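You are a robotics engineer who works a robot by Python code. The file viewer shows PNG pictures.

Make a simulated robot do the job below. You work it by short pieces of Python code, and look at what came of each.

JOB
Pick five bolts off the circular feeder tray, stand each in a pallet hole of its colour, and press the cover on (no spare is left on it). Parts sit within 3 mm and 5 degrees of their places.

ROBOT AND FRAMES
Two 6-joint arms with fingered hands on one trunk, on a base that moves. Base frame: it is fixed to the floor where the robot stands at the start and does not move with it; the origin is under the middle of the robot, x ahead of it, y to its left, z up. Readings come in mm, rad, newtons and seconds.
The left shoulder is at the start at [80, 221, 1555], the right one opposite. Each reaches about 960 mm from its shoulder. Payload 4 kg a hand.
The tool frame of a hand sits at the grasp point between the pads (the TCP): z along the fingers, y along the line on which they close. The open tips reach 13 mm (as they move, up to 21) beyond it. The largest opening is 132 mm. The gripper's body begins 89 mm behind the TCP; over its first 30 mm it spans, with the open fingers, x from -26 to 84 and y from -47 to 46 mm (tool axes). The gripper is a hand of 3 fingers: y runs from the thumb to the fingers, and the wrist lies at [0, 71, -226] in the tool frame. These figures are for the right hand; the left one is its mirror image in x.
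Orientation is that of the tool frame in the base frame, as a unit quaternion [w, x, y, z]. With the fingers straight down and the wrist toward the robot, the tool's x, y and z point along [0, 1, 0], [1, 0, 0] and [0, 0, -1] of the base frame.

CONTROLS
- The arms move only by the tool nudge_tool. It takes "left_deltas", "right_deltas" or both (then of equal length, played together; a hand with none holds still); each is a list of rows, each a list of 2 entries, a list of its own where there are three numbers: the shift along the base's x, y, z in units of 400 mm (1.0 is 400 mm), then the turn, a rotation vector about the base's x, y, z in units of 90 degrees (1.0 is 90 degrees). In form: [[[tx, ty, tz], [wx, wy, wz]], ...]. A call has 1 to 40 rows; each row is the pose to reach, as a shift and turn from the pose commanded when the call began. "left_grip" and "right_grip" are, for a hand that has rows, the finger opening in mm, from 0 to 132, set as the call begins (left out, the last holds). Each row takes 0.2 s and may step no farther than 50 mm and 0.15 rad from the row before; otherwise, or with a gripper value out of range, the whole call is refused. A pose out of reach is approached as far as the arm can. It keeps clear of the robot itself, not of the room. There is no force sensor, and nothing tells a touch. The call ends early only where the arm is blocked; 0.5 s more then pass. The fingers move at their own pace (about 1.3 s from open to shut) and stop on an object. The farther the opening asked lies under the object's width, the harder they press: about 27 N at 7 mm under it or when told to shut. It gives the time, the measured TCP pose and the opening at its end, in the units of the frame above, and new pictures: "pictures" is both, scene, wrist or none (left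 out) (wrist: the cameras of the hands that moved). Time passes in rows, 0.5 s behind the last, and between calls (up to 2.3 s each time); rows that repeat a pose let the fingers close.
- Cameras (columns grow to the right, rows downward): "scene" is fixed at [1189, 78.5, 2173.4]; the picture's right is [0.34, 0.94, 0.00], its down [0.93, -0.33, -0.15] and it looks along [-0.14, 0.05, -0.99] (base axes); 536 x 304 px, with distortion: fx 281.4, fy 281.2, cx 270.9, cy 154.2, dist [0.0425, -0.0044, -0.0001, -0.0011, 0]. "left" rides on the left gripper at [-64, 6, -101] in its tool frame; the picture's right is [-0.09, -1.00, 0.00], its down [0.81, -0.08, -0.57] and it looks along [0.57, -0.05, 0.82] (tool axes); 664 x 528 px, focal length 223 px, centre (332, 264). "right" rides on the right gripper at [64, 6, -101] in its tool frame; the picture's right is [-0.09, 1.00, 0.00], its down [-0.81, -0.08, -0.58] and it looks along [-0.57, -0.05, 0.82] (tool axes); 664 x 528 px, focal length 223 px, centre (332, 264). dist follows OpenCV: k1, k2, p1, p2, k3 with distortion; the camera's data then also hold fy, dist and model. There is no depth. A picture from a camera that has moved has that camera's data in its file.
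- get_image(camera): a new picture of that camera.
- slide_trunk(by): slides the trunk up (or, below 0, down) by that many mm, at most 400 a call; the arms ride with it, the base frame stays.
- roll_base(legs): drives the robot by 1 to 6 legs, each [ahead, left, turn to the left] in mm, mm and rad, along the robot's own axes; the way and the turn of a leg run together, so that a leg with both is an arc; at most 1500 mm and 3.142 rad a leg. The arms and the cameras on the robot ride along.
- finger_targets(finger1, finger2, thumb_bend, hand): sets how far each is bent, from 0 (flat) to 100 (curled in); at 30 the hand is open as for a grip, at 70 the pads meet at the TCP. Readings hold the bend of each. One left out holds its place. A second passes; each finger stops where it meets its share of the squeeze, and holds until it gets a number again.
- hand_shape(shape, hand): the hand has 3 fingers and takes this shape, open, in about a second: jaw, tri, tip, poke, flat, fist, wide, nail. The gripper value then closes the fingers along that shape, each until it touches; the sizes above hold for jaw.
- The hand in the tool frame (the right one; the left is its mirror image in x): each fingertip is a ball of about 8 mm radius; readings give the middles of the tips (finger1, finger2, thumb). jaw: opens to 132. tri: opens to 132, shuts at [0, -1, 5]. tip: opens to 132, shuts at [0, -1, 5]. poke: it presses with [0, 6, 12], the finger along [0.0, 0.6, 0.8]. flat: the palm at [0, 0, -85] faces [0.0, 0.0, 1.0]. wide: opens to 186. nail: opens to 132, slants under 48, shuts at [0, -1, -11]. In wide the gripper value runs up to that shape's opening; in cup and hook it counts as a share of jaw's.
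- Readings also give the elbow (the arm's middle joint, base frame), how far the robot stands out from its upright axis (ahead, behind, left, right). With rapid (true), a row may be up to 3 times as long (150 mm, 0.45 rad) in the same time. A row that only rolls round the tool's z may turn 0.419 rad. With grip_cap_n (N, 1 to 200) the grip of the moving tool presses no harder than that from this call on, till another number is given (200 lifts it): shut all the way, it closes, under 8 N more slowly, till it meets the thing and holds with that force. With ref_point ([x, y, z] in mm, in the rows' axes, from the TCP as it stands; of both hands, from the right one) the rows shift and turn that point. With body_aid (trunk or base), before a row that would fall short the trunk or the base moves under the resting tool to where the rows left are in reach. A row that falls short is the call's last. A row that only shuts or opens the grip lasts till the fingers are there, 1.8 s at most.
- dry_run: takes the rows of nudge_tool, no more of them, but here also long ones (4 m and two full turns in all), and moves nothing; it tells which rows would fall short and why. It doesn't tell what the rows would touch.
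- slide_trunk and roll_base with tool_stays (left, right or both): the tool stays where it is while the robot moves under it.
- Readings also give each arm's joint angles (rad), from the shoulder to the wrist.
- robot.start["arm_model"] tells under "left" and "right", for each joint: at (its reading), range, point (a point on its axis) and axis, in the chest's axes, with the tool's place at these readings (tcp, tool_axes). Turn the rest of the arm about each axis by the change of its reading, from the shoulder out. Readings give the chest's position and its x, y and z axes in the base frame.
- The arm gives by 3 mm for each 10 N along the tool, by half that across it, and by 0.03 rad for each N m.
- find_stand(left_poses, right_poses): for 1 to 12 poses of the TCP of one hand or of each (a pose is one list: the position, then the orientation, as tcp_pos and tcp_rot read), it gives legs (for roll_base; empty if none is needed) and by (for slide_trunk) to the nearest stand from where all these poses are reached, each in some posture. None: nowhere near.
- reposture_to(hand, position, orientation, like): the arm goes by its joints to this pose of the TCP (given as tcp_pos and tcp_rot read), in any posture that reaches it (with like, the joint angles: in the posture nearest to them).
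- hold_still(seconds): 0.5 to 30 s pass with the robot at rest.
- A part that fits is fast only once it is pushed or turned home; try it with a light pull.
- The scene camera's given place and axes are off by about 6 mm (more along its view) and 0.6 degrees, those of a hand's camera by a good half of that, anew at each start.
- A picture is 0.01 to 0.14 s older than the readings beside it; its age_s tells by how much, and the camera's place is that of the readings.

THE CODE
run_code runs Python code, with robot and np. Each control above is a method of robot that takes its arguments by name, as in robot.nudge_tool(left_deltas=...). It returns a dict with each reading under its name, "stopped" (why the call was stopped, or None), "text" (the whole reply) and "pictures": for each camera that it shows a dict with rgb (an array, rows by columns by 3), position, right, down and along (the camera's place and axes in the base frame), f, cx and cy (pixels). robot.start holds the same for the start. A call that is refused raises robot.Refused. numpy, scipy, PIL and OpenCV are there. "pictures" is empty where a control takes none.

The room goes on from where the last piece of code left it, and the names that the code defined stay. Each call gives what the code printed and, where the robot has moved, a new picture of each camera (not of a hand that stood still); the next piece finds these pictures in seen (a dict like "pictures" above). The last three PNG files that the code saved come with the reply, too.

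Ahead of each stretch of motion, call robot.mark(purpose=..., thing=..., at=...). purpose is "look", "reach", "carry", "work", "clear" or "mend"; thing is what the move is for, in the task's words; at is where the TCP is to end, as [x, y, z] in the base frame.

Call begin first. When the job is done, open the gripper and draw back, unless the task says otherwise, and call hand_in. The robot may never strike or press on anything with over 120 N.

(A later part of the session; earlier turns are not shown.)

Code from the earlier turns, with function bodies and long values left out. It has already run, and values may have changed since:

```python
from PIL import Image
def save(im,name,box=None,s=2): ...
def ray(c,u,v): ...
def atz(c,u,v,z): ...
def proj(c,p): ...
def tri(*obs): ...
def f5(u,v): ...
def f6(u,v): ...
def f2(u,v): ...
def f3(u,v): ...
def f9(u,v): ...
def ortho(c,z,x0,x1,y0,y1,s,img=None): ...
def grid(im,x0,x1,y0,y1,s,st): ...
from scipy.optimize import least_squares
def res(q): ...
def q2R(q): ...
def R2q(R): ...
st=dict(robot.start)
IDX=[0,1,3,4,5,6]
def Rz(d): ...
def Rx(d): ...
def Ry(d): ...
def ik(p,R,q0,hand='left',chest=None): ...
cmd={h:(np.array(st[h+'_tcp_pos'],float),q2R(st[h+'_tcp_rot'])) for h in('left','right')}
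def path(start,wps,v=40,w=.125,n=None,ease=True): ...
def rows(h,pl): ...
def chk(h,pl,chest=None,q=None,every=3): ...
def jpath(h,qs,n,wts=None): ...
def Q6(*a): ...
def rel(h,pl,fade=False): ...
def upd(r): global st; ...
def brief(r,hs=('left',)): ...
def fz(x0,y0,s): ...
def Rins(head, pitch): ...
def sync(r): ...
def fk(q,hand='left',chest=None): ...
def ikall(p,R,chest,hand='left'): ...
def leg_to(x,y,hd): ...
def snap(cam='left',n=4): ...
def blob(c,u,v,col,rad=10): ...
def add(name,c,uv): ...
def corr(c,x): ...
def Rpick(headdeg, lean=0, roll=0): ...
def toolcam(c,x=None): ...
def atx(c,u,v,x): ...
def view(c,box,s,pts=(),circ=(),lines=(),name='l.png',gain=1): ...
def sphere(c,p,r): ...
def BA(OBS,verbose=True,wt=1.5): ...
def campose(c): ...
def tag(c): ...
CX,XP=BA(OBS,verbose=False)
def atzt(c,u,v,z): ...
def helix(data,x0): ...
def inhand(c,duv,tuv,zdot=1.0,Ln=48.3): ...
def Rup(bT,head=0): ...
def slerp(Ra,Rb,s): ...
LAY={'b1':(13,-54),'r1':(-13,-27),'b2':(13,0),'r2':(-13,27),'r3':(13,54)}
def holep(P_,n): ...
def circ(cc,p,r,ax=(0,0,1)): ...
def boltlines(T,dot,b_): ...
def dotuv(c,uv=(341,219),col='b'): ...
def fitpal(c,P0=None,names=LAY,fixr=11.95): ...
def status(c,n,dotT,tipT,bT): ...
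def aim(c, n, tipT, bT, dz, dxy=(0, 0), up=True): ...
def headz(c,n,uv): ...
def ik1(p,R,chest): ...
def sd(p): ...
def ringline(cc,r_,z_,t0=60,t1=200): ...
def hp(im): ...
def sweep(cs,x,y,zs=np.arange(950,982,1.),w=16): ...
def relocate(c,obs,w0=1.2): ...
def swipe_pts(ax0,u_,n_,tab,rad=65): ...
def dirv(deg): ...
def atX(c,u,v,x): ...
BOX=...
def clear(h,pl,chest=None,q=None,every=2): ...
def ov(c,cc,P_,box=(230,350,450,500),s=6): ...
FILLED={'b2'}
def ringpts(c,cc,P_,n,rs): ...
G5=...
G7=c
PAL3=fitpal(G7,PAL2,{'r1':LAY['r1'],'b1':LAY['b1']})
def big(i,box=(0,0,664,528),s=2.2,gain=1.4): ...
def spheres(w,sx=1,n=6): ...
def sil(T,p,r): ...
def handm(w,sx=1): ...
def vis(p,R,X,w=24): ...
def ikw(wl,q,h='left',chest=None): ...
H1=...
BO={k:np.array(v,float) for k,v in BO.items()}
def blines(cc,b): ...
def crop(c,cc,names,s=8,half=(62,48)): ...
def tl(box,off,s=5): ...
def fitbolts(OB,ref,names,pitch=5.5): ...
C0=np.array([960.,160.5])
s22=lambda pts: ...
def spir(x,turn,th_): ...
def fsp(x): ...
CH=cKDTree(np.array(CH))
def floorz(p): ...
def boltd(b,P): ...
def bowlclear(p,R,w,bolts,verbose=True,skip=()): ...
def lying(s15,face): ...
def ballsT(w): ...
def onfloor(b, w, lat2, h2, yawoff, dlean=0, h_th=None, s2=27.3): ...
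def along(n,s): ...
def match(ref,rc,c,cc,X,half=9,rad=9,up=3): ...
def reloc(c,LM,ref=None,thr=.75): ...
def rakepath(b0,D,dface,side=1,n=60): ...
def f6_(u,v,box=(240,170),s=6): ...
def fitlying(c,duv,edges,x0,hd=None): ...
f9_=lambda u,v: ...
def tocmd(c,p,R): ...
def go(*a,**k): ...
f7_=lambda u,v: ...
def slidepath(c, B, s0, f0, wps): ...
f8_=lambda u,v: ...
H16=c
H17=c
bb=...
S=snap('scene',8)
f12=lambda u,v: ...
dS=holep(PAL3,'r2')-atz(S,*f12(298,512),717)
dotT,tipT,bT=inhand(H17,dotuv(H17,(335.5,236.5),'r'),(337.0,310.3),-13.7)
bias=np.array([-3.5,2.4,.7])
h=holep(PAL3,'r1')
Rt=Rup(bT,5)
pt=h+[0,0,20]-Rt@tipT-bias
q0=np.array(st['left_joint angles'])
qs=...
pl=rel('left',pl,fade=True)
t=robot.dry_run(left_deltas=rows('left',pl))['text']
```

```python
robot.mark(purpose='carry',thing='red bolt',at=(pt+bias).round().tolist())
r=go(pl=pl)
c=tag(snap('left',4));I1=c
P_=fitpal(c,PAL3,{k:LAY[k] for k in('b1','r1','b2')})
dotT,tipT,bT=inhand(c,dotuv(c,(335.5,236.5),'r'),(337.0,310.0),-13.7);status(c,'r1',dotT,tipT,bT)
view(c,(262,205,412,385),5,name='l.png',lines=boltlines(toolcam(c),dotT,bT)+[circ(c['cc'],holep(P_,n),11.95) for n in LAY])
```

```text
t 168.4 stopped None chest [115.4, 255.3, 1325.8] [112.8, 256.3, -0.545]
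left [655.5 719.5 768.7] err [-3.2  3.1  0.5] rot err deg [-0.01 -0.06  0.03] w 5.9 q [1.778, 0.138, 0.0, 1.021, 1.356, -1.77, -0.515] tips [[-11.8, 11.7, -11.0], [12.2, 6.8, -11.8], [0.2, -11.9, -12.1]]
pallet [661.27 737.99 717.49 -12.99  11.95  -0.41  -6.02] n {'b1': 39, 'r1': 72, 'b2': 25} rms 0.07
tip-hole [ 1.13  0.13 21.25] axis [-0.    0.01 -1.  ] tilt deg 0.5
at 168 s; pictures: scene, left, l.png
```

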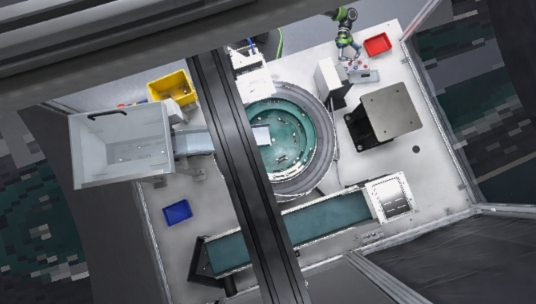

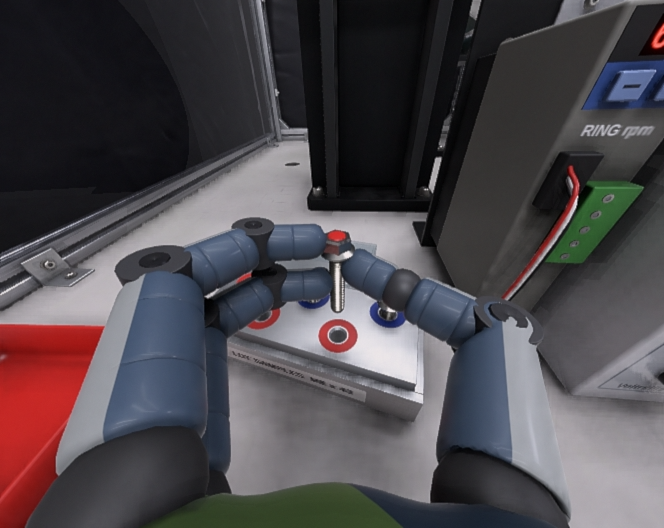

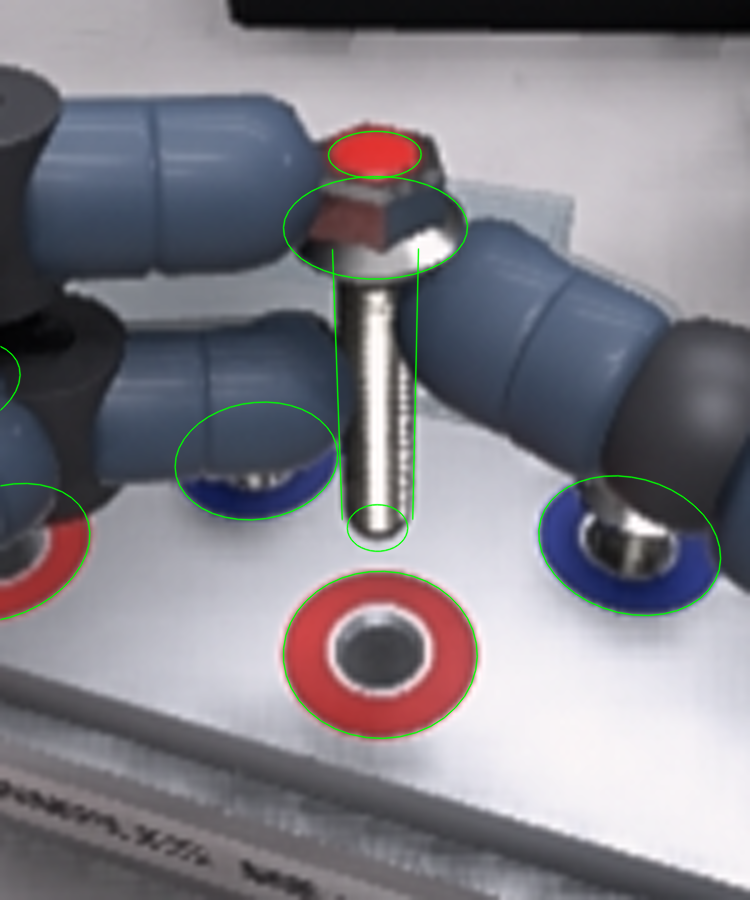

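```python
dotT,tipT,bT=inhand(I1,dotuv(I1,(335.5,236.5),'r'),(337.1,307.7),-13.5);status(I1,'r1',dotT,tipT,bT)
p,R=aim(I1,'r1',tipT,bT,3.0);p0,Ra=cmd['left']
pl=[(p0+(p-p0)*k,slerp(Ra,R,k)) for k in(.3,.7,.93,1)]
robot.mark(purpose='carry',thing='red bolt',at=(p+bias).round().tolist())
r=go(pl=pl)
c=tag(snap('left',4));I2=c
P_=fitpal(c,P_,{k:LAY[k] for k in('b1','r1')})
dotT,tipT,bT=inhand(c,dotuv(c,(335.5,236.5),'r'),(337.1,307.6),-13.5);status(c,'r1',dotT,tipT,bT)
h=holep(P_,'r1')
a_=view(c,(312,275,362,335),14,name=None,gain=1.3)
b_=view(c,(312,275,362,335),14,name=None,gain=1.3,lines=boltlines(toolcam(c),dotT,bT)+[circ(c['cc'],h,11.95),circ(c['cc'],h,5.2)])
Image.fromarray(np.hstack([a_,b_])).save('l.png')
```

```text
tip-hole [ 2.9   0.2  21.15] axis [ 0.03  0.01 -1.  ] tilt deg 1.8
t 169.6 stopped None chest [115.4, 255.5, 1325.8] [112.8, 256.3, -0.545]
left [653.8 719.5 750.4] err [-2.9  3.1  0.7] rot err deg [ 0.01 -0.2  -0.26] w 5.9 q [1.78, 0.164, 0.0, 0.946, 1.325, -1.758, -0.545] tips [[-11.8, 11.7, -11.0], [12.2, 6.8, -11.8], [0.2, -11.9, -12.1]]
pallet [658.76 739.54 716.85  -8.19  11.95  -0.02  -2.26] n {'b1': 0, 'r1': 60} rms 0.09
tip-hole [0.18 0.28 3.29] axis [ 0. -0. -1.] tilt deg 0.1
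at 170 s; pictures: scene, left, l.png
```

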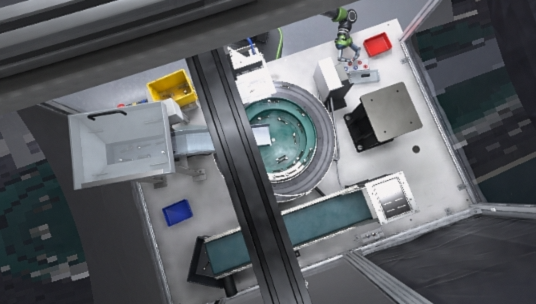

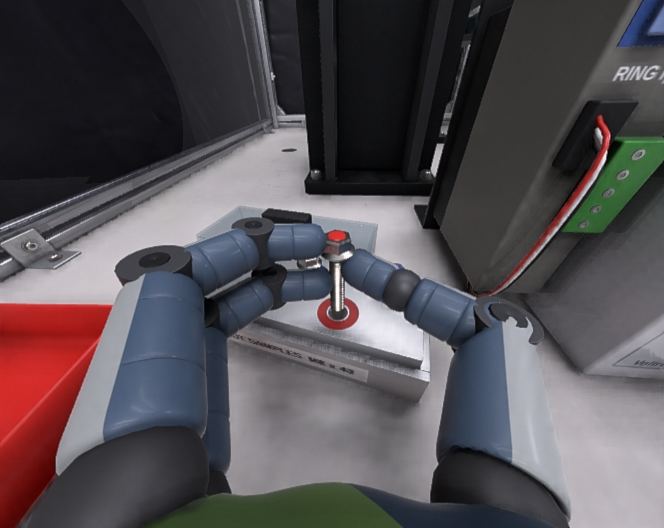

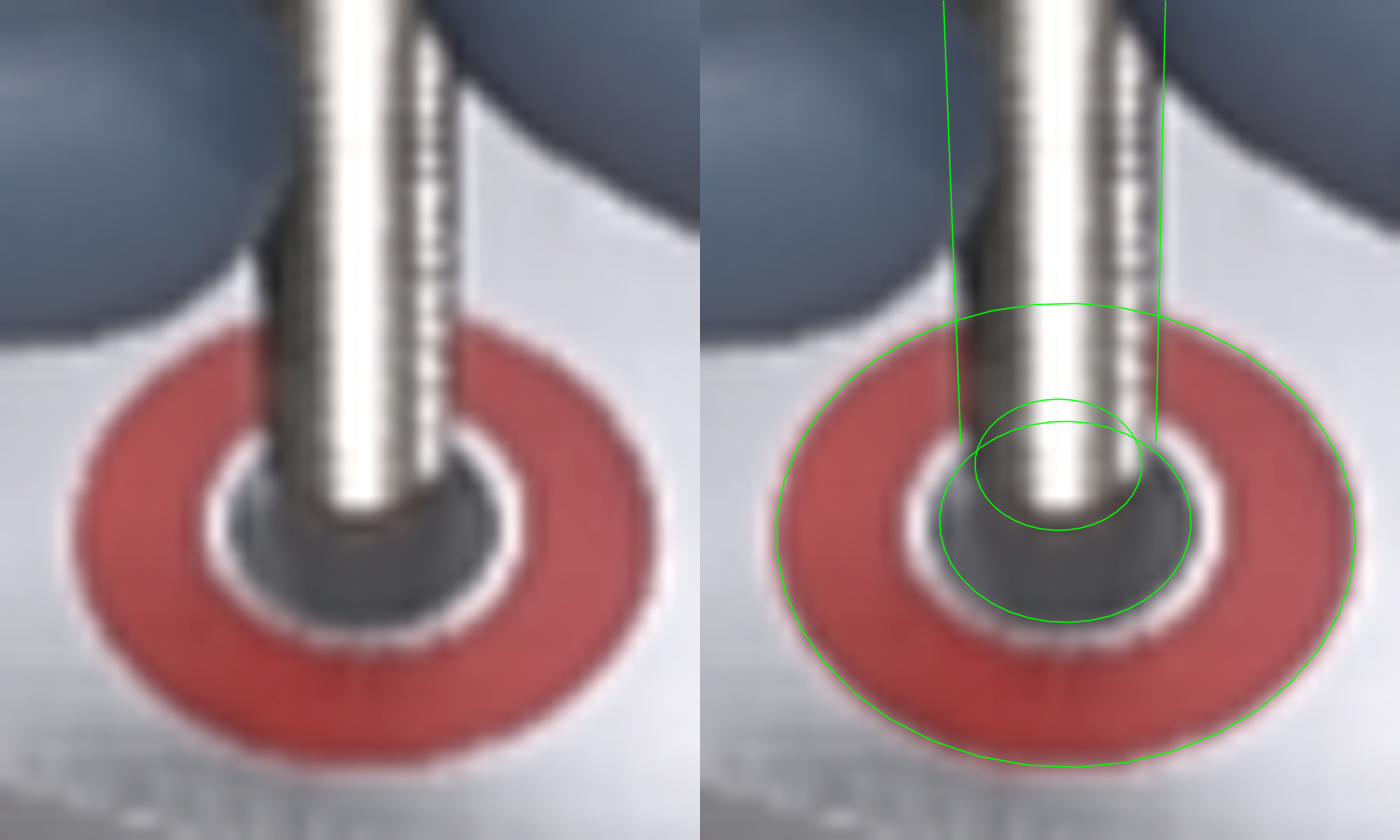

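```python
p,R=aim(I2,'r1',tipT,bT,2.0,dxy=(-.2,0),up=False)
pl=[(p,R),(p+[0,0,-2.5],R),(p+[0,0,-6],R),(p+[0,0,-9],R),(p+[0,0,-11],R)]
robot.mark(purpose='carry',thing='red bolt',at=(pl[-1][0]+bias).round().tolist())
r=go(pl=pl)
c=tag(snap('left',4));I3=c;view(c,(262,200,412,360),6,name='l.png')
```

```text
t 171.0 stopped None chest [115.5, 255.6, 1325.8] [112.8, 256.3, -0.545]
left [652.6 718.9 736.8] err [-3.8  2.7 -0.6] rot err deg [-0.16 -0.13 -0.26] w 5.9 q [1.785, 0.19, 0.0, 0.864, 1.314, -1.747, -0.599] tips [[-11.8, 11.7, -11.0], [12.2, 6.8, -11.8], [0.2, -11.9, -12.1]]
at 171 s; pictures: scene, left, l.png
```

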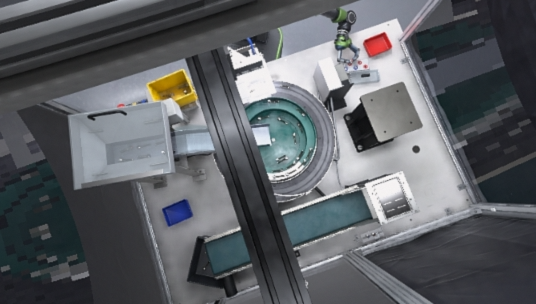

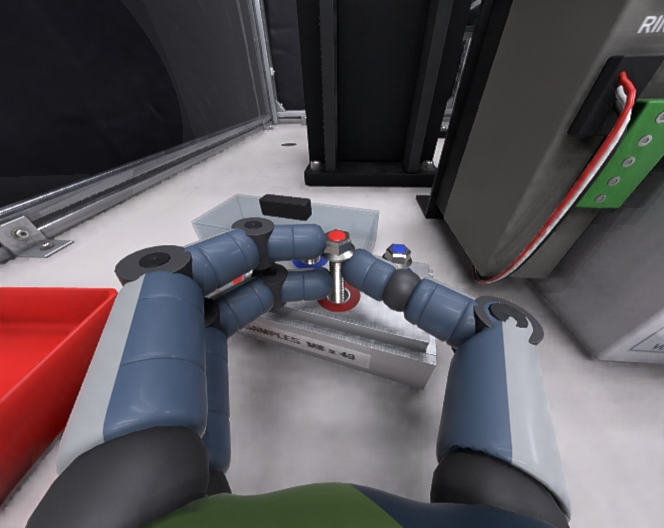

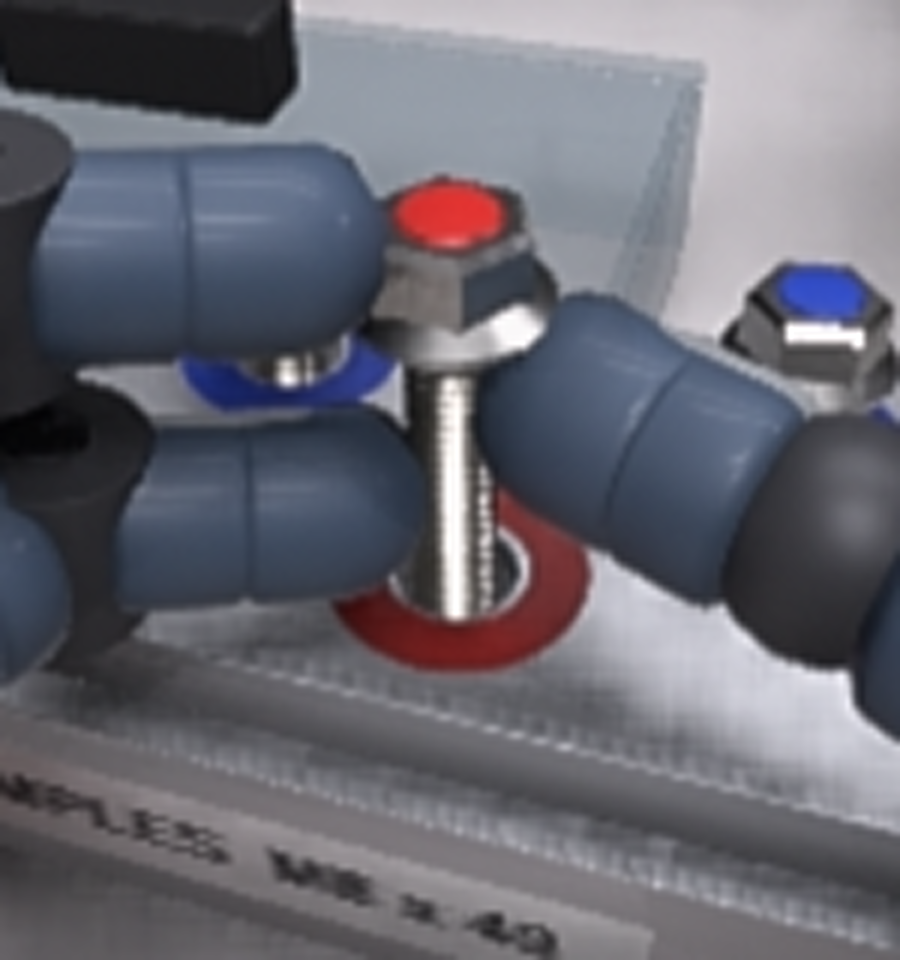

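```python
p,R=cmd['left'];back=-R[:,2].copy();back[2]=0;back/=np.linalg.norm(back);side=R[:,1].copy();side[2]=0
pl=[(p,R),(p-1*side,R),(p-2*side+2*back,R),(p-2*side+9*back+[0,0,1],R),(p-2*side+20*back+[0,0,6],R),(p-1*side+30*back+[0,0,15],R),(p+36*back+[0,0,22],R)]
q=clear('left',pl,every=3)
robot.mark(purpose='clear',thing='red bolt',at=(pl[-1][0]+bias).round().tolist())
r=go(pl=pl,left_grip=26)
c=tag(snap('left',8));I4=c;FILLED.add('r1');view(c,(182,180,452,420),4,name='l.png')
g4=lambda u,v:f6_(u,v,(182,180),4)
Rp=Rz(PAL3[3]);loc=lambda X,P_=PAL3:((X-P_[:3])@Rz(P_[3])).round(1)
print('plate corner',loc(atz(G7['cc'],*g4(740,625),716.9)),'plate foot',[loc(atz(G7['cc'],*g4(740,646),z)) for z in(709,711)],'base top',[loc(atz(G7['cc'],*g4(768,677),z)) for z in(705,707,709)],'base bottom',loc(atz(G7['cc'],*g4(757,737),683)))
```

```text
0 [656. 716. 737.] [ 1.76  0.19  0.86  1.32 -1.72 -0.6 ] 0.0 arm 16 4 39 hand 16 8
3 [648. 713. 738.] [ 1.78  0.17  0.89  1.31 -1.74 -0.59] 0.0 arm 17 4 39 hand 24 8
6 [620. 713. 759.] [ 1.85  0.1   1.06  1.3  -1.83 -0.51] 0.0 arm 38 4 39 hand 37 7
t 173.8 stopped None chest [115.3, 255.5, 1325.8] [112.8, 256.3, -0.545]
left [621.9 715.2 756. ] err [ 1.4  2.3 -3.4] rot err deg [-0.15 -0.05 -0.09] w 25.9 q [1.861, 0.112, 0.0, 1.033, 1.293, -1.834, -0.527] tips [[-11.8, 20.7, -11.5], [11.7, 21.6, -11.4], [0.3, -21.3, -12.4]]
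!!! left hand out of reach, approached as far as the arm can row 7 (row 7: joint 1 at its end (1 is at the shoulder); short by 6.0 mm and 0.0 rad)
plate corner [-29.1 -73.9  -0. ] plate foot [array([-28.8, -74.6,  -7.9]), array([-29.7, -74.4,  -5.9])] base top [array([-32. , -79.2, -11.9]), array([-32.9, -78.9,  -9.9]), array([-33.8, -78.6,  -7.9])] base bottom [-33.4 -79.6 -33.9]
at 174 s; pictures: scene, left, l.png
```

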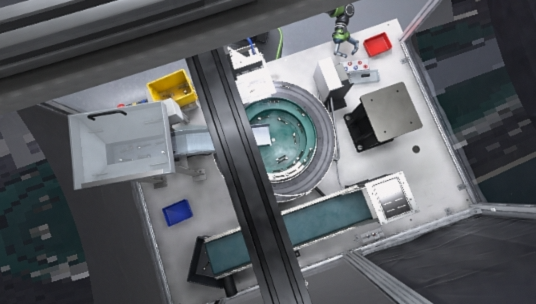

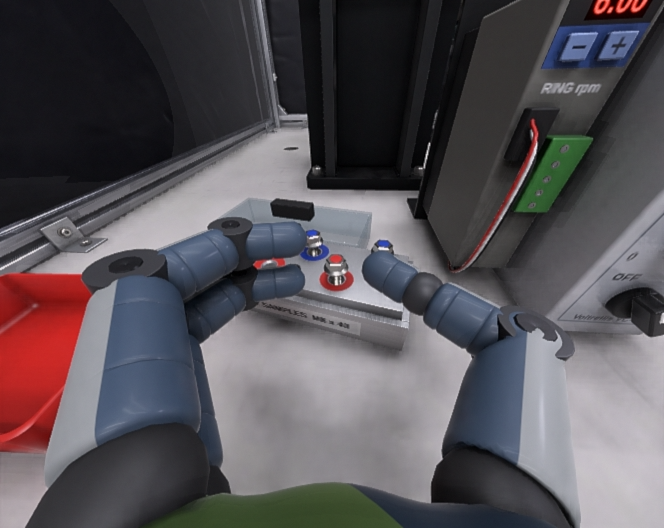

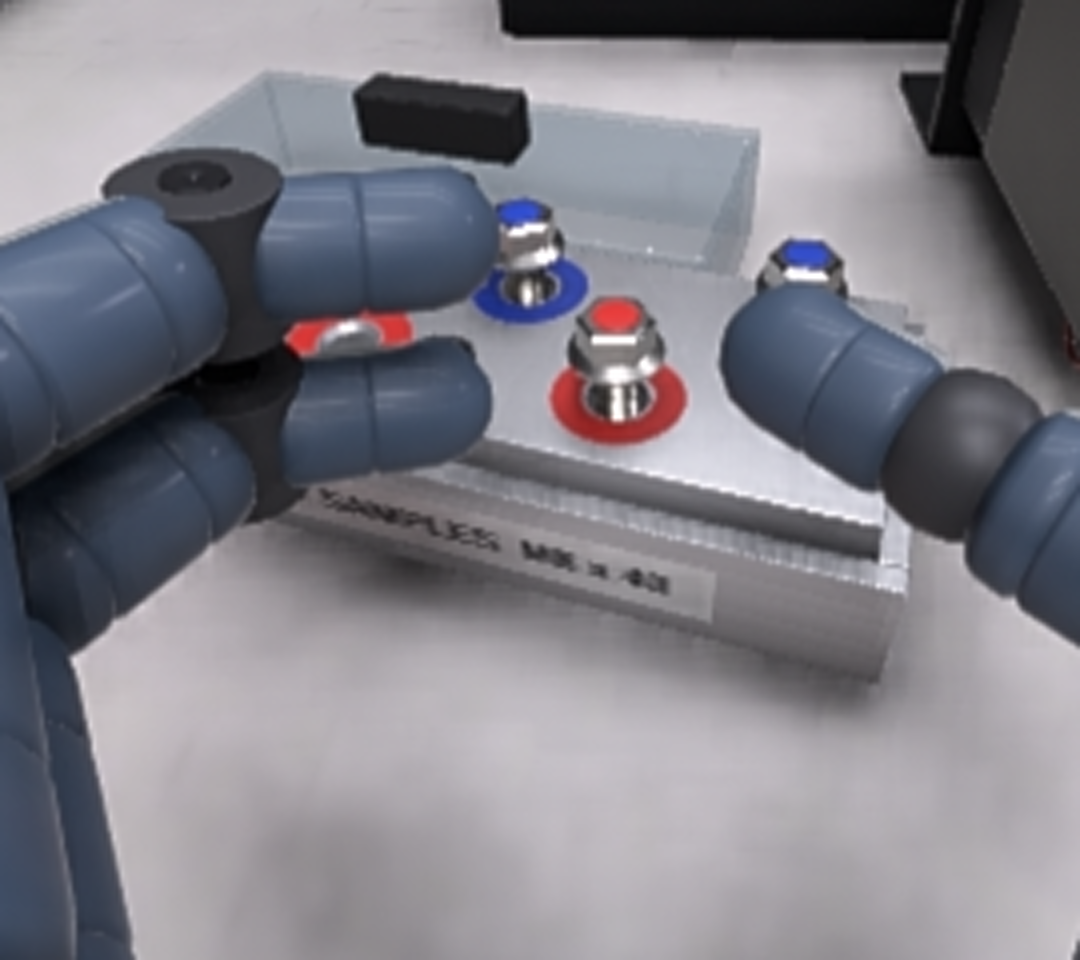

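```python
cmd['left']=(np.array(st['left_tcp_pos'])-bias,cmd['left'][1])
P4=fitpal(I4,PAL3,{k:LAY[k] for k in('b2','r1','r2')});print(headz(I4,'r1',(336,259)))
I3['cc']=corr(I3,CX)
for z in (730,738,746): print(z,'I3 corner',atz(I3['cc'],117,289,z).round(),'I3 far',atz(I3['cc'],0,287,z).round(),'I1 far',atz(I1['cc'],0,324,z).round(),atz(I1['cc'],100,326,z).round(),'I4 far',atz(I4['cc'],0,274,z).round(),'near I3',atz(I3['cc'],0,410,z).round(),'I4',atz(I4['cc'],40,410,z).round())
def pushpose(C,yaw,gap,w_half=38,off=-21,pit=75,z=699):
    # thumb and first finger balls against the pallet's near side
    n=np.r_[dirv(yaw)[:2],0];t=np.r_[dirv(yaw+90)[:2],0];th_=np.array([0,-w_half-1,3.]);f1=np.array([-12,w_half,4.])
    hd_=least_squares(lambda x:[(Rins(x[0],pit)@(f1-th_))@n],[yaw+8]).x[0];R=Rins(hd_,pit)
    m=np.r_[C,z+1.5]-n*(34+8+gap)+t*off;return m-R@(f1+th_)/2,R
Cs,ys=np.array([661.2,738.7]),-13.;Ce,ye=np.array([700.,719.]),8.
q=np.array(st['left_joint angles'])
for k,gap in((0,8),(0,0),(.5,0),(1,0)):
    p,R=pushpose(Cs+(Ce-Cs)*k,ys+(ye-ys)*k,gap);q,e=ik(p,R,Q6(1.4,.3,1.2,.5,-1,.8));print(p.round(),q[IDX].round(2),round(e,1),'k2 outer',(p+R@[12,76,-50]).round(),(p+R@[-12,76,-50]).round(),(p+R@[0,-80,-50]).round(),'f2',(p+R@[12,38,4]).round())
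```

```text
pallet [660.09 736.52 717.36 -12.74  11.95   5.76  -1.06] n {'b2': 36, 'r1': 49, 'r2': 7} rms 0.09
[-0.   0.2 18.1]
730 I3 corner [626. 821. 730.] I3 far [623. 883. 730.] I1 far [626. 918. 730.] [629. 854. 730.] I4 far [618. 939. 730.] near I3 [574. 815. 730.] I4 [547. 821. 730.]
738 I3 corner [619. 810. 738.] I3 far [616. 865. 738.] I1 far [621. 903. 738.] [624. 843. 738.] I4 far [611. 919. 738.] near I3 [573. 804. 738.] I4 [545. 811. 738.]
746 I3 corner [612. 798. 746.] I3 far [610. 847. 746.] I1 far [616. 887. 746.] [619. 832. 746.] I4 far [603. 900. 746.] near I3 [571. 793. 746.] I4 [544. 801. 746.]
[601. 730. 702.] [ 1.55  0.26  1.25  0.56 -2.01  0.51] 3.0 k2 outer [582. 808. 748.] [605. 806. 754.] [582. 652. 751.] f2 [593. 769. 695.]
[609. 729. 702.] [ 1.53  0.28  1.24  0.56 -2.01  0.53] 0.5 k2 outer [590. 806. 748.] [613. 805. 754.] [590. 650. 751.] f2 [601. 767. 695.]
[631. 709. 702.] [ 1.48  0.22  1.32  0.66 -1.89  0.75] 0.0 k2 outer [598. 782. 748.] [621. 785. 754.] [627. 629. 751.] f2 [616. 746. 695.]
[655. 691. 702.] [ 1.41  0.17  1.38  0.71 -1.74  0.96] 0.0 k2 outer [609. 757. 748.] [632. 763. 754.] [665. 611. 751.] f2 [634. 724. 695.]
at 174 s; pictures: none, as the robot has not moved
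```

```python
BOX[7]=((540,812,680),(624,965,739))
def pushpose(C,yaw,gap,off=-8,pit=75,z=699):
    n=np.r_[dirv(yaw)[:2],0];t=np.r_[dirv(yaw+90)[:2],0];f1,f2_,th_=ballsT(26)
    hd_=least_squares(lambda x:[(Rins(x[0],pit)@(f1-th_))@n],[yaw+8]).x[0];R=Rins(hd_,pit)
    m=np.r_[C,z+1.5]-n*(34+8+gap)+t*off;return m-R@(f1+th_)/2,R
def handbox(p,R,w,skip=(4,8)):
    P,Rr,nm=spheres(w);P=P@R.T+p;out=[]
    for i,(lo,hi) in enumerate(BOX):
        d=np.linalg.norm(np.maximum(np.maximum(np.array(lo)-P,P-np.array(hi)),0),axis=1)-Rr
        if d.min()<25 and i!=8: out.append((i,round(float(d.min()),1),nm[d.argmin()]))
    return out
Ce,ye=np.array([701.,720.]),9.
for pit in (60,70,80):
  for k,gap in((0,8),(.5,0),(1,0)):
    p,R=pushpose(Cs+(Ce-Cs)*k,ys+(ye-ys)*k,gap,pit=pit);q,e=ik(p,R,Q6(1.4,.3,1.2,.5,-1,.8));print(pit,p.round(),q[IDX].round(2),round(e,1),handbox(p,R,26))
```

```text
60 [611. 742. 688.] [ 1.65  0.23  1.2   0.73 -1.86  0.36] 0.0 [(4, -0.3, 'f20.0'), (7, 1.6, 'f12.0')]
60 [639. 723. 688.] [ 1.57  0.14  1.31  0.81 -1.69  0.57] 0.0 [(4, -0.3, 'f20.0')]
60 [661. 706. 688.] [ 1.48  0.07  1.4   0.85 -1.5   0.77] 0.0 [(4, -0.3, 'f20.0'), (10, 4.5, 'th2.0'), (16, 10.2, 'th0.2')]
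70 [609. 742. 688.] [ 1.59  0.26  1.2   0.64 -1.9   0.51] 0.0 [(4, 2.5, 'f20.0'), (7, 1.7, 'f12.0')]
70 [637. 723. 688.] [ 1.52  0.2   1.29  0.72 -1.75  0.74] 0.0 [(4, 2.5, 'f20.0'), (7, 24.1, 'f12.0')]
70 [659. 705. 688.] [ 1.44  0.14  1.37  0.76 -1.58  0.95] 0.0 [(4, 2.5, 'f20.0'), (10, 5.6, 'th2.0'), (16, 9.4, 'th0.3')]
80 [607. 742. 689.] [ 1.53  0.32  1.15  0.55 -1.94  0.65] 0.0 [(4, 5.5, 'f20.0'), (7, 1.6, 'f12.0')]
80 [635. 722. 689.] [ 1.47  0.27  1.22  0.64 -1.81  0.88] 0.0 [(4, 5.5, 'f20.0'), (7, 22.5, 'f12.0')]
80 [657. 704. 689.] [ 1.41  0.22  1.28  0.7  -1.67  1.09] 0.0 [(4, 5.5, 'f20.0'), (10, 8.6, 'th2.0'), (16, 7.9, 'th0.7')]
at 174 s; pictures: none, as the robot has not moved
```

```python
Ce,ye=np.array([700.,724.]),8.
pp=lambda k,gap:pushpose(Cs+(Ce-Cs)*k,ys+(ye-ys)*k,gap,off=-14,pit=78,z=700)
p1,R1=pp(0,6);Ra=cmd['left'][1];bv=np.array([-3.,2.6,0])
pl=path(cmd['left'],[(np.array([618,720,762.]),slerp(Ra,R1,.35)),(p1+[2,-6,50]-bv,slerp(Ra,R1,.8)),(p1+[0,0,15]-bv,R1),(p1-bv,R1)],v=22,w=.125)
n1=len(pl)
for k,gap in((0,1),(.08,0),(.22,0),(.38,0),(.54,0),(.7,0),(.84,0),(.95,0),(1,0)):
    p,R=pp(k,gap);pl.append((p-bv,R))
q=np.array(st['left_joint angles'])
for i,(p,R) in enumerate(pl):
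    q,e=ik(p,R,q);P,Rr,nm=spheres(26);P=loc(P@R.T+p+bv);dp=np.linalg.norm(np.maximum(np.abs(P-[0,0,-8])-[34,79,27],0),axis=1)-Rr
    print(i,p.round(),q[[0,5]].round(2),round(e,1),handbox(p+bv,R,26),'pal',dp.min().round(1) if i<n1 else '')
t=robot.dry_run(left_deltas=rows('left',pl))['text'];print(t[:200])
```

```text
0 [624. 714. 757.] [ 1.84 -1.81] 0.0 [] pal 12.1
1 [623. 715. 760.] [ 1.83 -1.81] 0.0 [] pal 16.3
2 [621. 717. 761.] [ 1.82 -1.82] 0.0 [] pal 20.1
3 [619. 719. 762.] [ 1.8  -1.83] 0.0 [] pal 22.8
4 [617. 721. 762.] [ 1.77 -1.86] 0.0 [] pal 24.4
5 [616. 722. 759.] [ 1.73 -1.88] 0.0 [] pal 23.7
6 [615. 724. 755.] [ 1.69 -1.91] 0.0 [] pal 21.0
7 [614. 725. 749.] [ 1.65 -1.94] 0.0 [] pal 16.9
8 [613. 727. 741.] [ 1.61 -1.96] 0.0 [] pal 11.9
9 [612. 730. 730.] [ 1.58 -1.98] 0.0 [] pal 6.2
10 [611. 733. 711.] [ 1.54 -1.98] 0.0 [(7, 16.5, 'f21.8')] pal 4.5
11 [611. 733. 697.] [ 1.52 -1.95] 0.0 [(4, 13.7, 'f20.0'), (7, 9.8, 'f22.0')] pal 1.7
12 [611. 733. 689.] [ 1.52 -1.93] 0.0 [(4, 5.9, 'f20.0'), (7, 8.0, 'f12.0')] pal 0.8
13 [616. 732. 689.] [ 1.51 -1.92] 0.0 [(4, 5.9, 'f20.0'), (7, 9.1, 'f12.0')] pal 
14 [620. 729. 689.] [ 1.51 -1.91] 0.0 [(4, 5.9, 'f20.0'), (7, 11.9, 'f12.0')] pal 
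15 [626. 725. 689.] [ 1.49 -1.87] 0.0 [(4, 5.9, 'f20.0'), (7, 16.6, 'f12.0')] pal 
16 [632. 720. 689.] [ 1.48 -1.84] 0.0 [(4, 5.9, 'f20.0'), (7, 22.2, 'f12.0')] pal 
17 [639. 715. 689.] [ 1.46 -1.79] 0.0 [(4, 5.9, 'f20.0')] pal 
18 [646. 710. 689.] [ 1.44 -1.75] 0.0 [(4, 5.9, 'f20.0'), (10, 19.5, 'th2.0'), (16, 24.8, 'th1.0')] pal 
19 [653. 705. 689.] [ 1.42 -1.71] 0.0 [(4, 5.9, 'f20.0'), (10, 11.9, 'th2.0'), (16, 17.4, 'th0.8')] pal 
20 [658. 702. 689.] [ 1.41 -1.68] 0.0 [(4, 5.9, 'f20.0'), (10, 7.8, 'th2.0'), (16, 11.9, 'th0.5')] pal 
21 [660. 701. 689.] [ 1.4  -1.66] 0.0 [(4, 5.9, 'f20.0'), (10, 6.6, 'th2.0'), (16, 9.5, 'th0.5')] pal 
every row is in reach
left fingertips at the last pose, as now bent (base frame): [[658.0, 725.0, 703.0], [636.0, 716.0, 698.0], [664.0, 681.0, 701.0]]
at 174 s; pictures: scene
```

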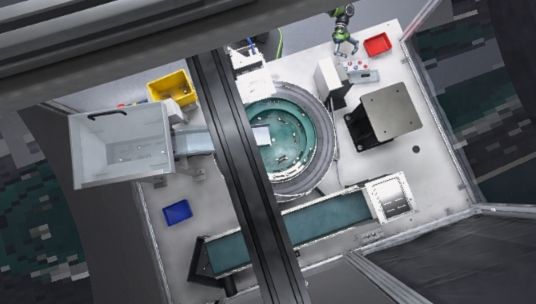

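```python
p1,R1=pp(0,10);p1=p1+[0,-2,0]
pl=path(cmd['left'],[(np.array([617,719,762.]),slerp(Ra,R1,.35)),(p1+[2,-6,50]-bv,slerp(Ra,R1,.8)),(p1+[0,0,15]-bv,R1),(p1-bv,R1)],v=22,w=.125)
for k,gap in((0,4),(.05,0),(.2,0),(.37,0),(.54,0),(.7,0),(.84,0),(.95,0),(1,0)):
    p,R=pp(k,gap);pl.append((p-bv,R))
print([handbox(p+bv,R,26) for p,R in pl[10:14]])
t=robot.dry_run(left_deltas=rows('left',pl))['text'];print(t[:100])
if 'fall short' not in t:
    robot.mark(purpose='mend',thing='pallet',at=p.round().tolist())
    r=go(pl=pl)
    c=tag(snap('left',6));I5=c;view(c,(0,0,664,528),2,name='l.png')
```

```text
[[(7, 17.4, 'f21.8')], [(4, 13.7, 'f20.0'), (7, 10.8, 'f22.0')], [(4, 5.9, 'f20.0'), (7, 9.1, 'f12.0')], [(4, 5.9, 'f20.0'), (7, 8.5, 'f12.0')]]
every row is in reach
left fingertips at the last pose, as now bent (base frame): [[658.0, 725.0, 70
t 178.6 stopped None chest [115.6, 255.5, 1325.8] [112.8, 256.3, -0.545]
left [655.  703.6 690.2] err [-5.   3.   0.8] rot err deg [-0.06  0.02  0.01] w 25.7 q [1.422, 0.197, 0.0, 1.326, 0.709, -1.682, 1.054] tips [[-11.8, 20.7, -11.5], [11.7, 21.6, -11.4], [0.3, -21.3, -12.4]]
at 179 s; pictures: scene, left, l.png
```

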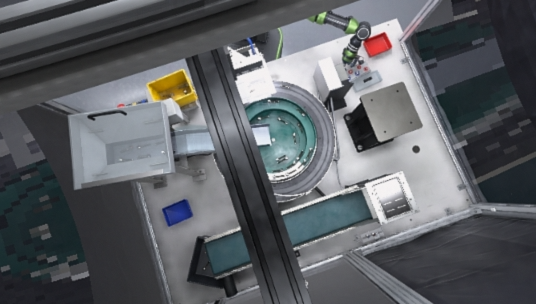

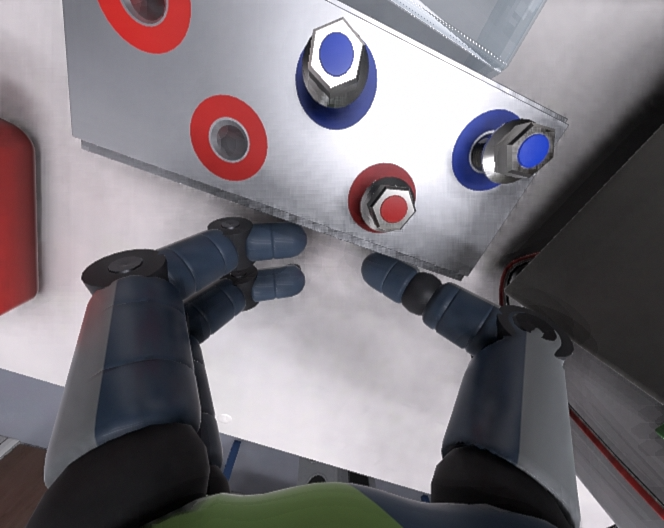

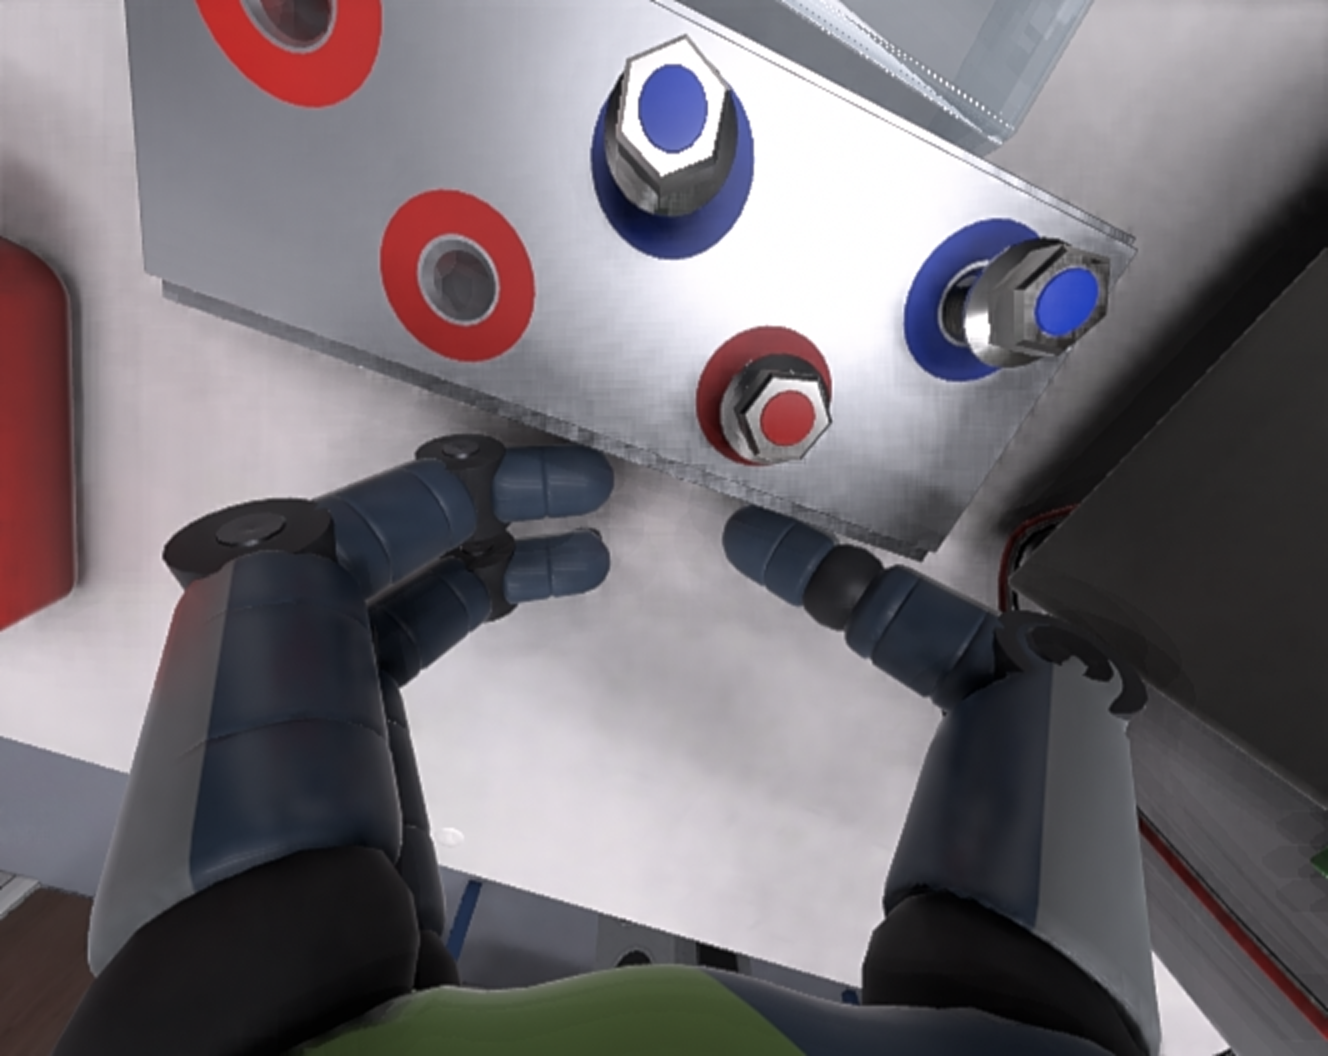

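```python
cc=corr(I5,CX);a1,a2=atz(cc,229,138,718.5),atz(cc,337,86,718.5);print(a1,a2)
P5=fitpal(I5,np.array([699.,724,718.5,7,11.95]));PAL5=P5.copy();PAL5[2]=717
print({n:holep(P5,n).round(1) for n in LAY})
for n,uv in(('b1',(533,151)),('b2',(336,54)),('r1',(394,209))):
    o,d=ray(I5['cc'],*uv);h=holep(P5,n);print(n,(atz(I5['cc'],*uv,P5[2]+18)-h).round(1))
S=snap('scene',8);dS=np.array([-9,-10.8,0]);view(S,(335,40,405,110),12,name='s.png')
BOX[8]=((655,640,680),(745,808,718))
# the single red bolt
b1a=BO['P1a'];oth={k:v for k,v in BO.items() if k not in('P1a','P2b')}
for s15,face in [((897,207),218),((903,206),218),((908,206),218),((912,212),218),((915,212),210),((908,212),205),((905,212),195),((905,214),180),((908,218),165)]:
    b=lying(s15,face);p,R,a_=onfloor(b,20,16.8,7,0,1,h_th=7.4);s=''
    for cz in(1326,1380,1420):
        q,e=ik(p+[2.5,0,0],R,Q6(.2,1,.6,-.3,-1.9,-.7+np.radians(face-218)),'left',[116,255,cz,-31.2]);s+=' | %d q4 %.2f q6 %.2f q7 %.2f e%.0f'%(cz,q[3],q[5],q[6],e)
    print(s15,face,np.array(a_),s);bowlclear(p,R,20,{**oth,'me':b},skip=('floor','me'))
```

```text
[683.38 756.02 718.5 ] [711.96 732.75 718.5 ]
pallet [700.01 731.95 718.18   9.16  12.06   6.14  -2.  ] n {'b1': 45, 'r1': 44, 'b2': 37, 'r2': 72, 'r3': 32} rms 0.05
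{'b1': array([721.4, 680.7, 718.2]), 'r1': array([691.5, 703.2, 718.2]), 'b2': array([712.8, 734. , 718.2]), 'r2': array([682.9, 756.5, 718.2]), 'r3': array([704.2, 787.3, 718.2])}
b1 [-0.6 -0.4 18. ]
b2 [-0.3  0.4 18. ]
r1 [-0.4  0.1 18. ]
(897, 207) 218 [-142.    -0.2   -8.8]  | 1326 q4 0.22 q6 -2.01 q7 -0.65 e26 | 1380 q4 0.40 q6 -2.01 q7 -0.63 e15 | 1420 q4 0.59 q6 -2.01 q7 -0.63 e1
   [897.6 206.5 957.7] chute -0.2(f11.8) trk0 4.3(th0.3) trk1 -11.2(th1.8)
(903, 206) 218 [-142.    -0.5   -8.9]  | 1326 q4 0.22 q6 -2.01 q7 -0.64 e22 | 1380 q4 0.42 q6 -2.01 q7 -0.64 e11 | 1420 q4 0.52 q6 -1.97 q7 -0.63 e0
   [903.6 205.4 958.3] chute 0.2(f11.8) trk0 7.3(th0.5) trk1 -10.4(th2.0)
(908, 206) 218 [-142.   -1.   -9.]  | 1326 q4 0.22 q6 -2.01 q7 -0.64 e18 | 1380 q4 0.43 q6 -2.01 q7 -0.64 e7 | 1420 q4 0.40 q6 -1.92 q7 -0.61 e0
   [908.5 205.3 958.7] chute 1.3(f11.8) trk1 -8.6(th2.0)
(912, 212) 218 [-142.    -1.7   -9.1]  | 1326 q4 0.22 q6 -2.01 q7 -0.66 e16 | 1380 q4 0.44 q6 -2.01 q7 -0.66 e5 | 1420 q4 0.26 q6 -1.85 q7 -0.61 e0
   [912.4 211.2 958.6] chute 7.8(f11.8) trk0 8.1(th0.7) trk1 -10.4(th2.0)
(915, 212) 210 [-150.   -1.   -9.]  | 1326 q4 0.32 q6 -2.01 q7 -0.81 e16 | 1380 q4 0.57 q6 -2.01 q7 -0.81 e1 | 1420 q4 0.33 q6 -1.84 q7 -0.75 e0
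   [915.4 211.2 958.8] chute 4.8(f11.8) trk1 -7.6(th2.0)
(908, 212) 205 [-155.     0.4   -8.7]  | 1326 q4 0.38 q6 -2.01 q7 -0.90 e22 | 1380 q4 0.66 q6 -2.01 q7 -0.91 e5 | 1420 q4 0.58 q6 -1.92 q7 -0.86 e0
   [908.6 211.4 958.2] chute 1.5(f11.8) trk0 7.1(th0.7) trk1 -10.8(th2.0)
(905, 212) 195 [-165.     1.9   -8.2]  | 1326 q4 0.70 q6 -2.01 q7 -1.14 e22 | 1380 q4 0.83 q6 -2.00 q7 -1.09 e0 | 1420 q4 0.71 q6 -1.89 q7 -1.03 e0
   [905.8 211.5 958. ] chute -4.9(f12.0) trk0 7.0(th0.7) trk1 -9.4(th2.0)
(905, 214) 180 [-180.     3.2   -7.2]  | 1326 q4 1.04 q6 -2.00 q7 -1.42 e0 | 1380 q4 0.94 q6 -1.90 q7 -1.35 e0 | 1420 q4 0.84 q6 -1.80 q7 -1.28 e0
   [906.  213.5 957.8] chute -0.6(f12.0) trk0 8.2(th0.7) trk1 -4.5(th2.0)
(908, 218) 165 [165.    3.9  -6.3]  | 1326 q4 1.12 q6 -1.88 q7 -1.66 e0 | 1380 q4 1.03 q6 -1.77 q7 -1.59 e0 | 1420 q4 0.93 q6 -1.69 q7 -1.53 e0
   [909.1 217.4 957.6] chute -1.4(f22.0) trk1 1.6(th2.0)
at 179 s; pictures: s.png
```

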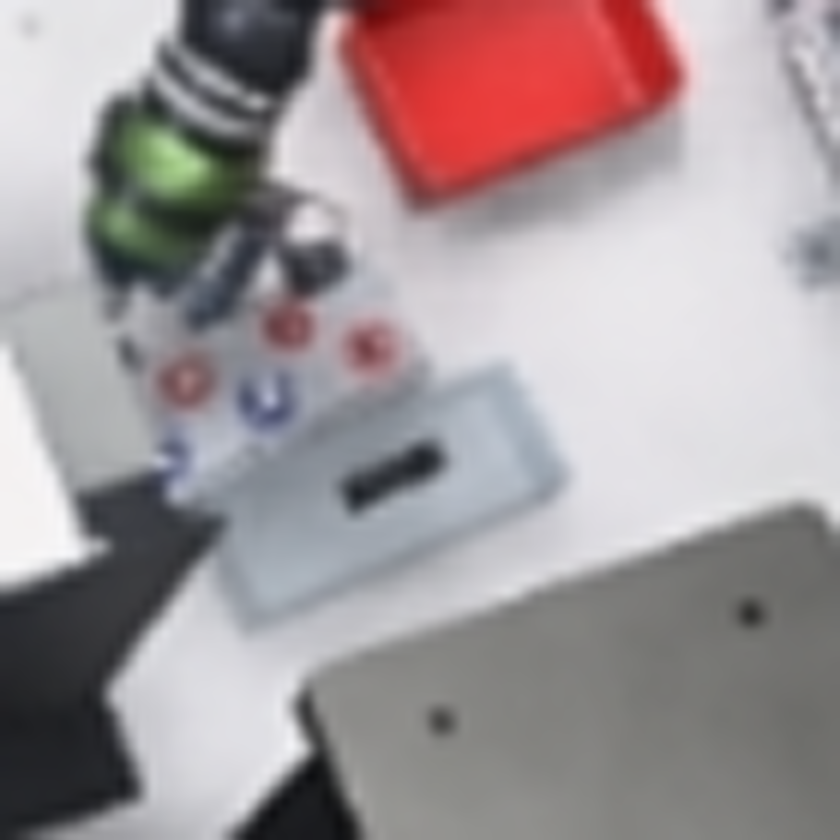

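```python
BO['S4']=np.array([[915,285,973],[960,294,969.]])
print(atz(H17['cc'] if 'cc' in H17 else corr(H17,CX),187,228,974),atz(corr(H17,CX),193,168,970))
def bodyclear(p,R):
    B=np.array([[x,y,z] for x,ys_ in((28,(-47,0,47)),(-28,(-47,0,47)),(-84,(-25,0,30))) for y in ys_ for z in(-89,-119)]+[[28,47,-140],[28,0,-140]])@R.T+p
    r_=np.linalg.norm(B[:,:2]-C0,axis=1)
    d=np.hypot(np.maximum(np.abs(r_-178.5)-3,0),np.maximum(B[:,2]-1030,0));d=np.minimum(d,CH.query(B)[0])
    lo,hi=BOX[1];return min(d.min(),np.linalg.norm(np.maximum(np.maximum(np.array(lo)-B,B-np.array(hi)),0),axis=1).min())
oth={k:v for k,v in BO.items() if k not in('P1a','P2b')}
def thumbpose(b,s,h,hd_,ln,ro,w,gap=.8):
    u=(b[1]-b[0])/48.3;face=np.degrees(np.arctan2(-u[1],-u[0]));n=np.r_[dirv(face-90)[:2],0];a=b[0]+s*u
    t=a+12*n;z=floorz(t)[0]+h;t=a+np.sqrt(max((12.5+gap)**2-(z-a[2])**2,0))*n;t[2]=z;R=Rpick(hd_,ln,ro);return t-R@ballsT(w)[2],R
from scipy.optimize import differential_evolution
def score(x,b,h):
    p,R=thumbpose(b,x[0],h,*x[1:5]);d=bowlclear(p,R,x[4],{**oth,'me':b},False);d['me']+=3;d['floor']+=3;d['trk0']+=2
    return -min(min(d.values()),bodyclear(p,R)-2)
for h in (9.5,12):
  for hb in ((120,185),(185,240)):
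    o=differential_evolution(score,[(22,44),hb,(-20,15),(-20,15),(0,28)],args=(b1a,h),maxiter=25,popsize=10,seed=1,polish=False)
    p,R=thumbpose(b1a,o.x[0],h,*o.x[1:5]);print(h,o.x.round(1),round(-o.fun,1),'body',round(bodyclear(p,R),1));bowlclear(p,R,o.x[4],{**oth,'me':b1a})
```

```text
[925.23 288.56 974.  ] [968.65 294.98 970.  ]
9.5 [ 22.  135.9 -15.1 -19.3  15.4] 0.5 body 26.8
   [864.5 224.9 961.7] floor 1.1(th0.0) trk0 -1.5(th0.0) trk1 1.8(f11.0) S4 3.0(th2.0) me -1.0(f20.0)
9.5 [ 24.  185.4   2.6  14.4   7.5] -4.5 body 9.2
   [882.5 230.  952.5] floor -7.5(f20.5) chute 2.3(f22.3) trk0 -1.9(f10.0) trk1 -4.5(th1.7) me -7.2(f10.2)
12 [ 22.  148.4 -14.2  -8.3  20.6] 3.0 body 15.7
   [866.9 221.  961.1] floor 3.4(f20.0) trk0 1.0(th0.0) trk1 5.7(th2.0) me 0.8(th0.0)
12 [ 34.5 189.2   3.9  14.    9.5] -2.8 body 13.1
   [892.4 234.7 954.9] floor -5.6(f10.0) chute 8.1(f12.3) trk0 0.6(th0.0) trk1 -2.8(th1.5) me -5.8(f10.0)
at 179 s; pictures: none, as the robot has not moved
```

```python
BO['S4']=np.array([[921,288,974],[968.6,295,970.]]);oth={k:v for k,v in BO.items() if k not in('P1a','P2b')}
fl=(b1a[0]+(b1a[1]-b1a[0])*7.8/48.3)[:2]
for sh in ((0,0),(6,-5),(14,-8),(20,-8)):
  for face in (140,150,165):
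    b=lying(fl+sh-7.2*dirv(face)[:2],face);p,R,a_=onfloor(b,20,16.8,6.5,-2,1.5,h_th=7);q,e=ik(p+[2.5,0,0],R,Q6(.2,1,.9,-.3,-1.8,-1.8),'left',[116,255,1326,-31.2])
    print(sh,face,np.array(a_),'body %.1f q6 %.2f q7 %.2f e%.0f'%(bodyclear(p,R),q[5],q[6],e),end='');bowlclear(p,R,20,{**oth},skip=('floor','me'))
for s_ in (22,26,30,34):
    o=differential_evolution(lambda x:score(np.r_[s_,x],b1a,12),[(130,175),(-18,5),(-14,5),(16,27)],maxiter=20,popsize=10,seed=1,polish=False)
    p,R=thumbpose(b1a,s_,12,*o.x);print(s_,o.x.round(1),round(-o.fun,1),'body',round(bodyclear(p,R),1),end='');bowlclear(p,R,o.x[3],{**oth,'me':b1a})
```

```text
(0, 0) 140 [138.    2.1  -2.3] body 10.2 q6 -1.72 q7 -2.09 e0   [883.6 214.2 955.4] trk0 -0.2(f10.0) trk1 4.1(f11.8)
(0, 0) 150 [148.    2.5  -3.4] body 9.6 q6 -1.80 q7 -1.94 e0   [884.3 215.2 955.4] trk0 0.9(f10.0)
(0, 0) 165 [163.    2.6  -5.1] body 9.3 q6 -1.92 q7 -1.72 e0   [884.9 217.  955.4] trk0 1.2(th0.2) trk1 -4.7(th2.0)
(6, -5) 140 [138.    2.4  -2.3] body 10.9 q6 -1.71 q7 -2.08 e0   [889.6 209.1 956.3] trk0 4.3(f10.0)
(6, -5) 150 [148.    2.7  -3.5] body 9.5 q6 -1.79 q7 -1.93 e0   [890.3 210.2 956.3] trk0 6.5(f10.0) S1 8.8(f11.0)
(6, -5) 165 [163.    2.9  -5.1] body 8.3 q6 -1.91 q7 -1.71 e0   [891.  212.  956.2] chute 3.5(f21.8) trk0 7.5(th0.5) trk1 2.3(th2.0)
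(14, -8) 140 [138.    2.7  -2.4] body 14.5 q6 -1.69 q7 -2.06 e0   [897.7 206.1 957.2] 
(14, -8) 150 [148.    3.   -3.6] body 11.4 q6 -1.77 q7 -1.92 e0   [898.4 207.1 957.2] chute 7.2(f22.3)
(14, -8) 165 [163.    3.1  -5.4] body 9.2 q6 -1.89 q7 -1.69 e0   [899.  208.9 957.1] chute -4.9(f21.8) trk1 8.2(th2.0)
(20, -8) 140 [138.    2.9  -2.6] body 12.3 q6 -1.68 q7 -2.06 e0   [903.7 206.  957.7] 
(20, -8) 150 [148.    3.1  -3.9] body 13.5 q6 -1.76 q7 -1.91 e0   [904.3 207.1 957.7] chute 2.0(f22.2)
(20, -8) 165 [163.    3.   -5.7] body 11.9 q6 -1.88 q7 -1.69 e0   [905.  208.9 957.7] chute -10.1(f22.0)
22 [145.8 -16.1 -12.3  20.6] 3.0 body 17.8   [865.9 221.1 962.6] floor 3.6(th0.0) trk0 1.0(th0.0) trk1 6.6(th2.0) me 0.8(th0.0)
26 [146.8 -12.  -10.8  27. ] 2.8 body 21.2   [868.3 220.4 962.6] floor 3.6(th0.0) trk0 0.8(th0.0) trk1 4.7(th2.0) me 0.8(th0.0)
30 [145.5 -16.6 -12.1  23.9] 2.7 body 20.0   [871.4 224.4 963. ] floor 3.5(th0.0) trk0 0.7(th0.0) trk1 5.7(th2.0) me 0.3(f20.0)
34 [150.6  -6.3  -1.1  25.6] 2.6 body 15.8   [877.4 226.  958.6] floor -0.1(f20.0) trk0 0.6(th0.0) trk1 4.3(th2.0) me 0.1(f20.0)
at 179 s; pictures: none, as the robot has not moved
```

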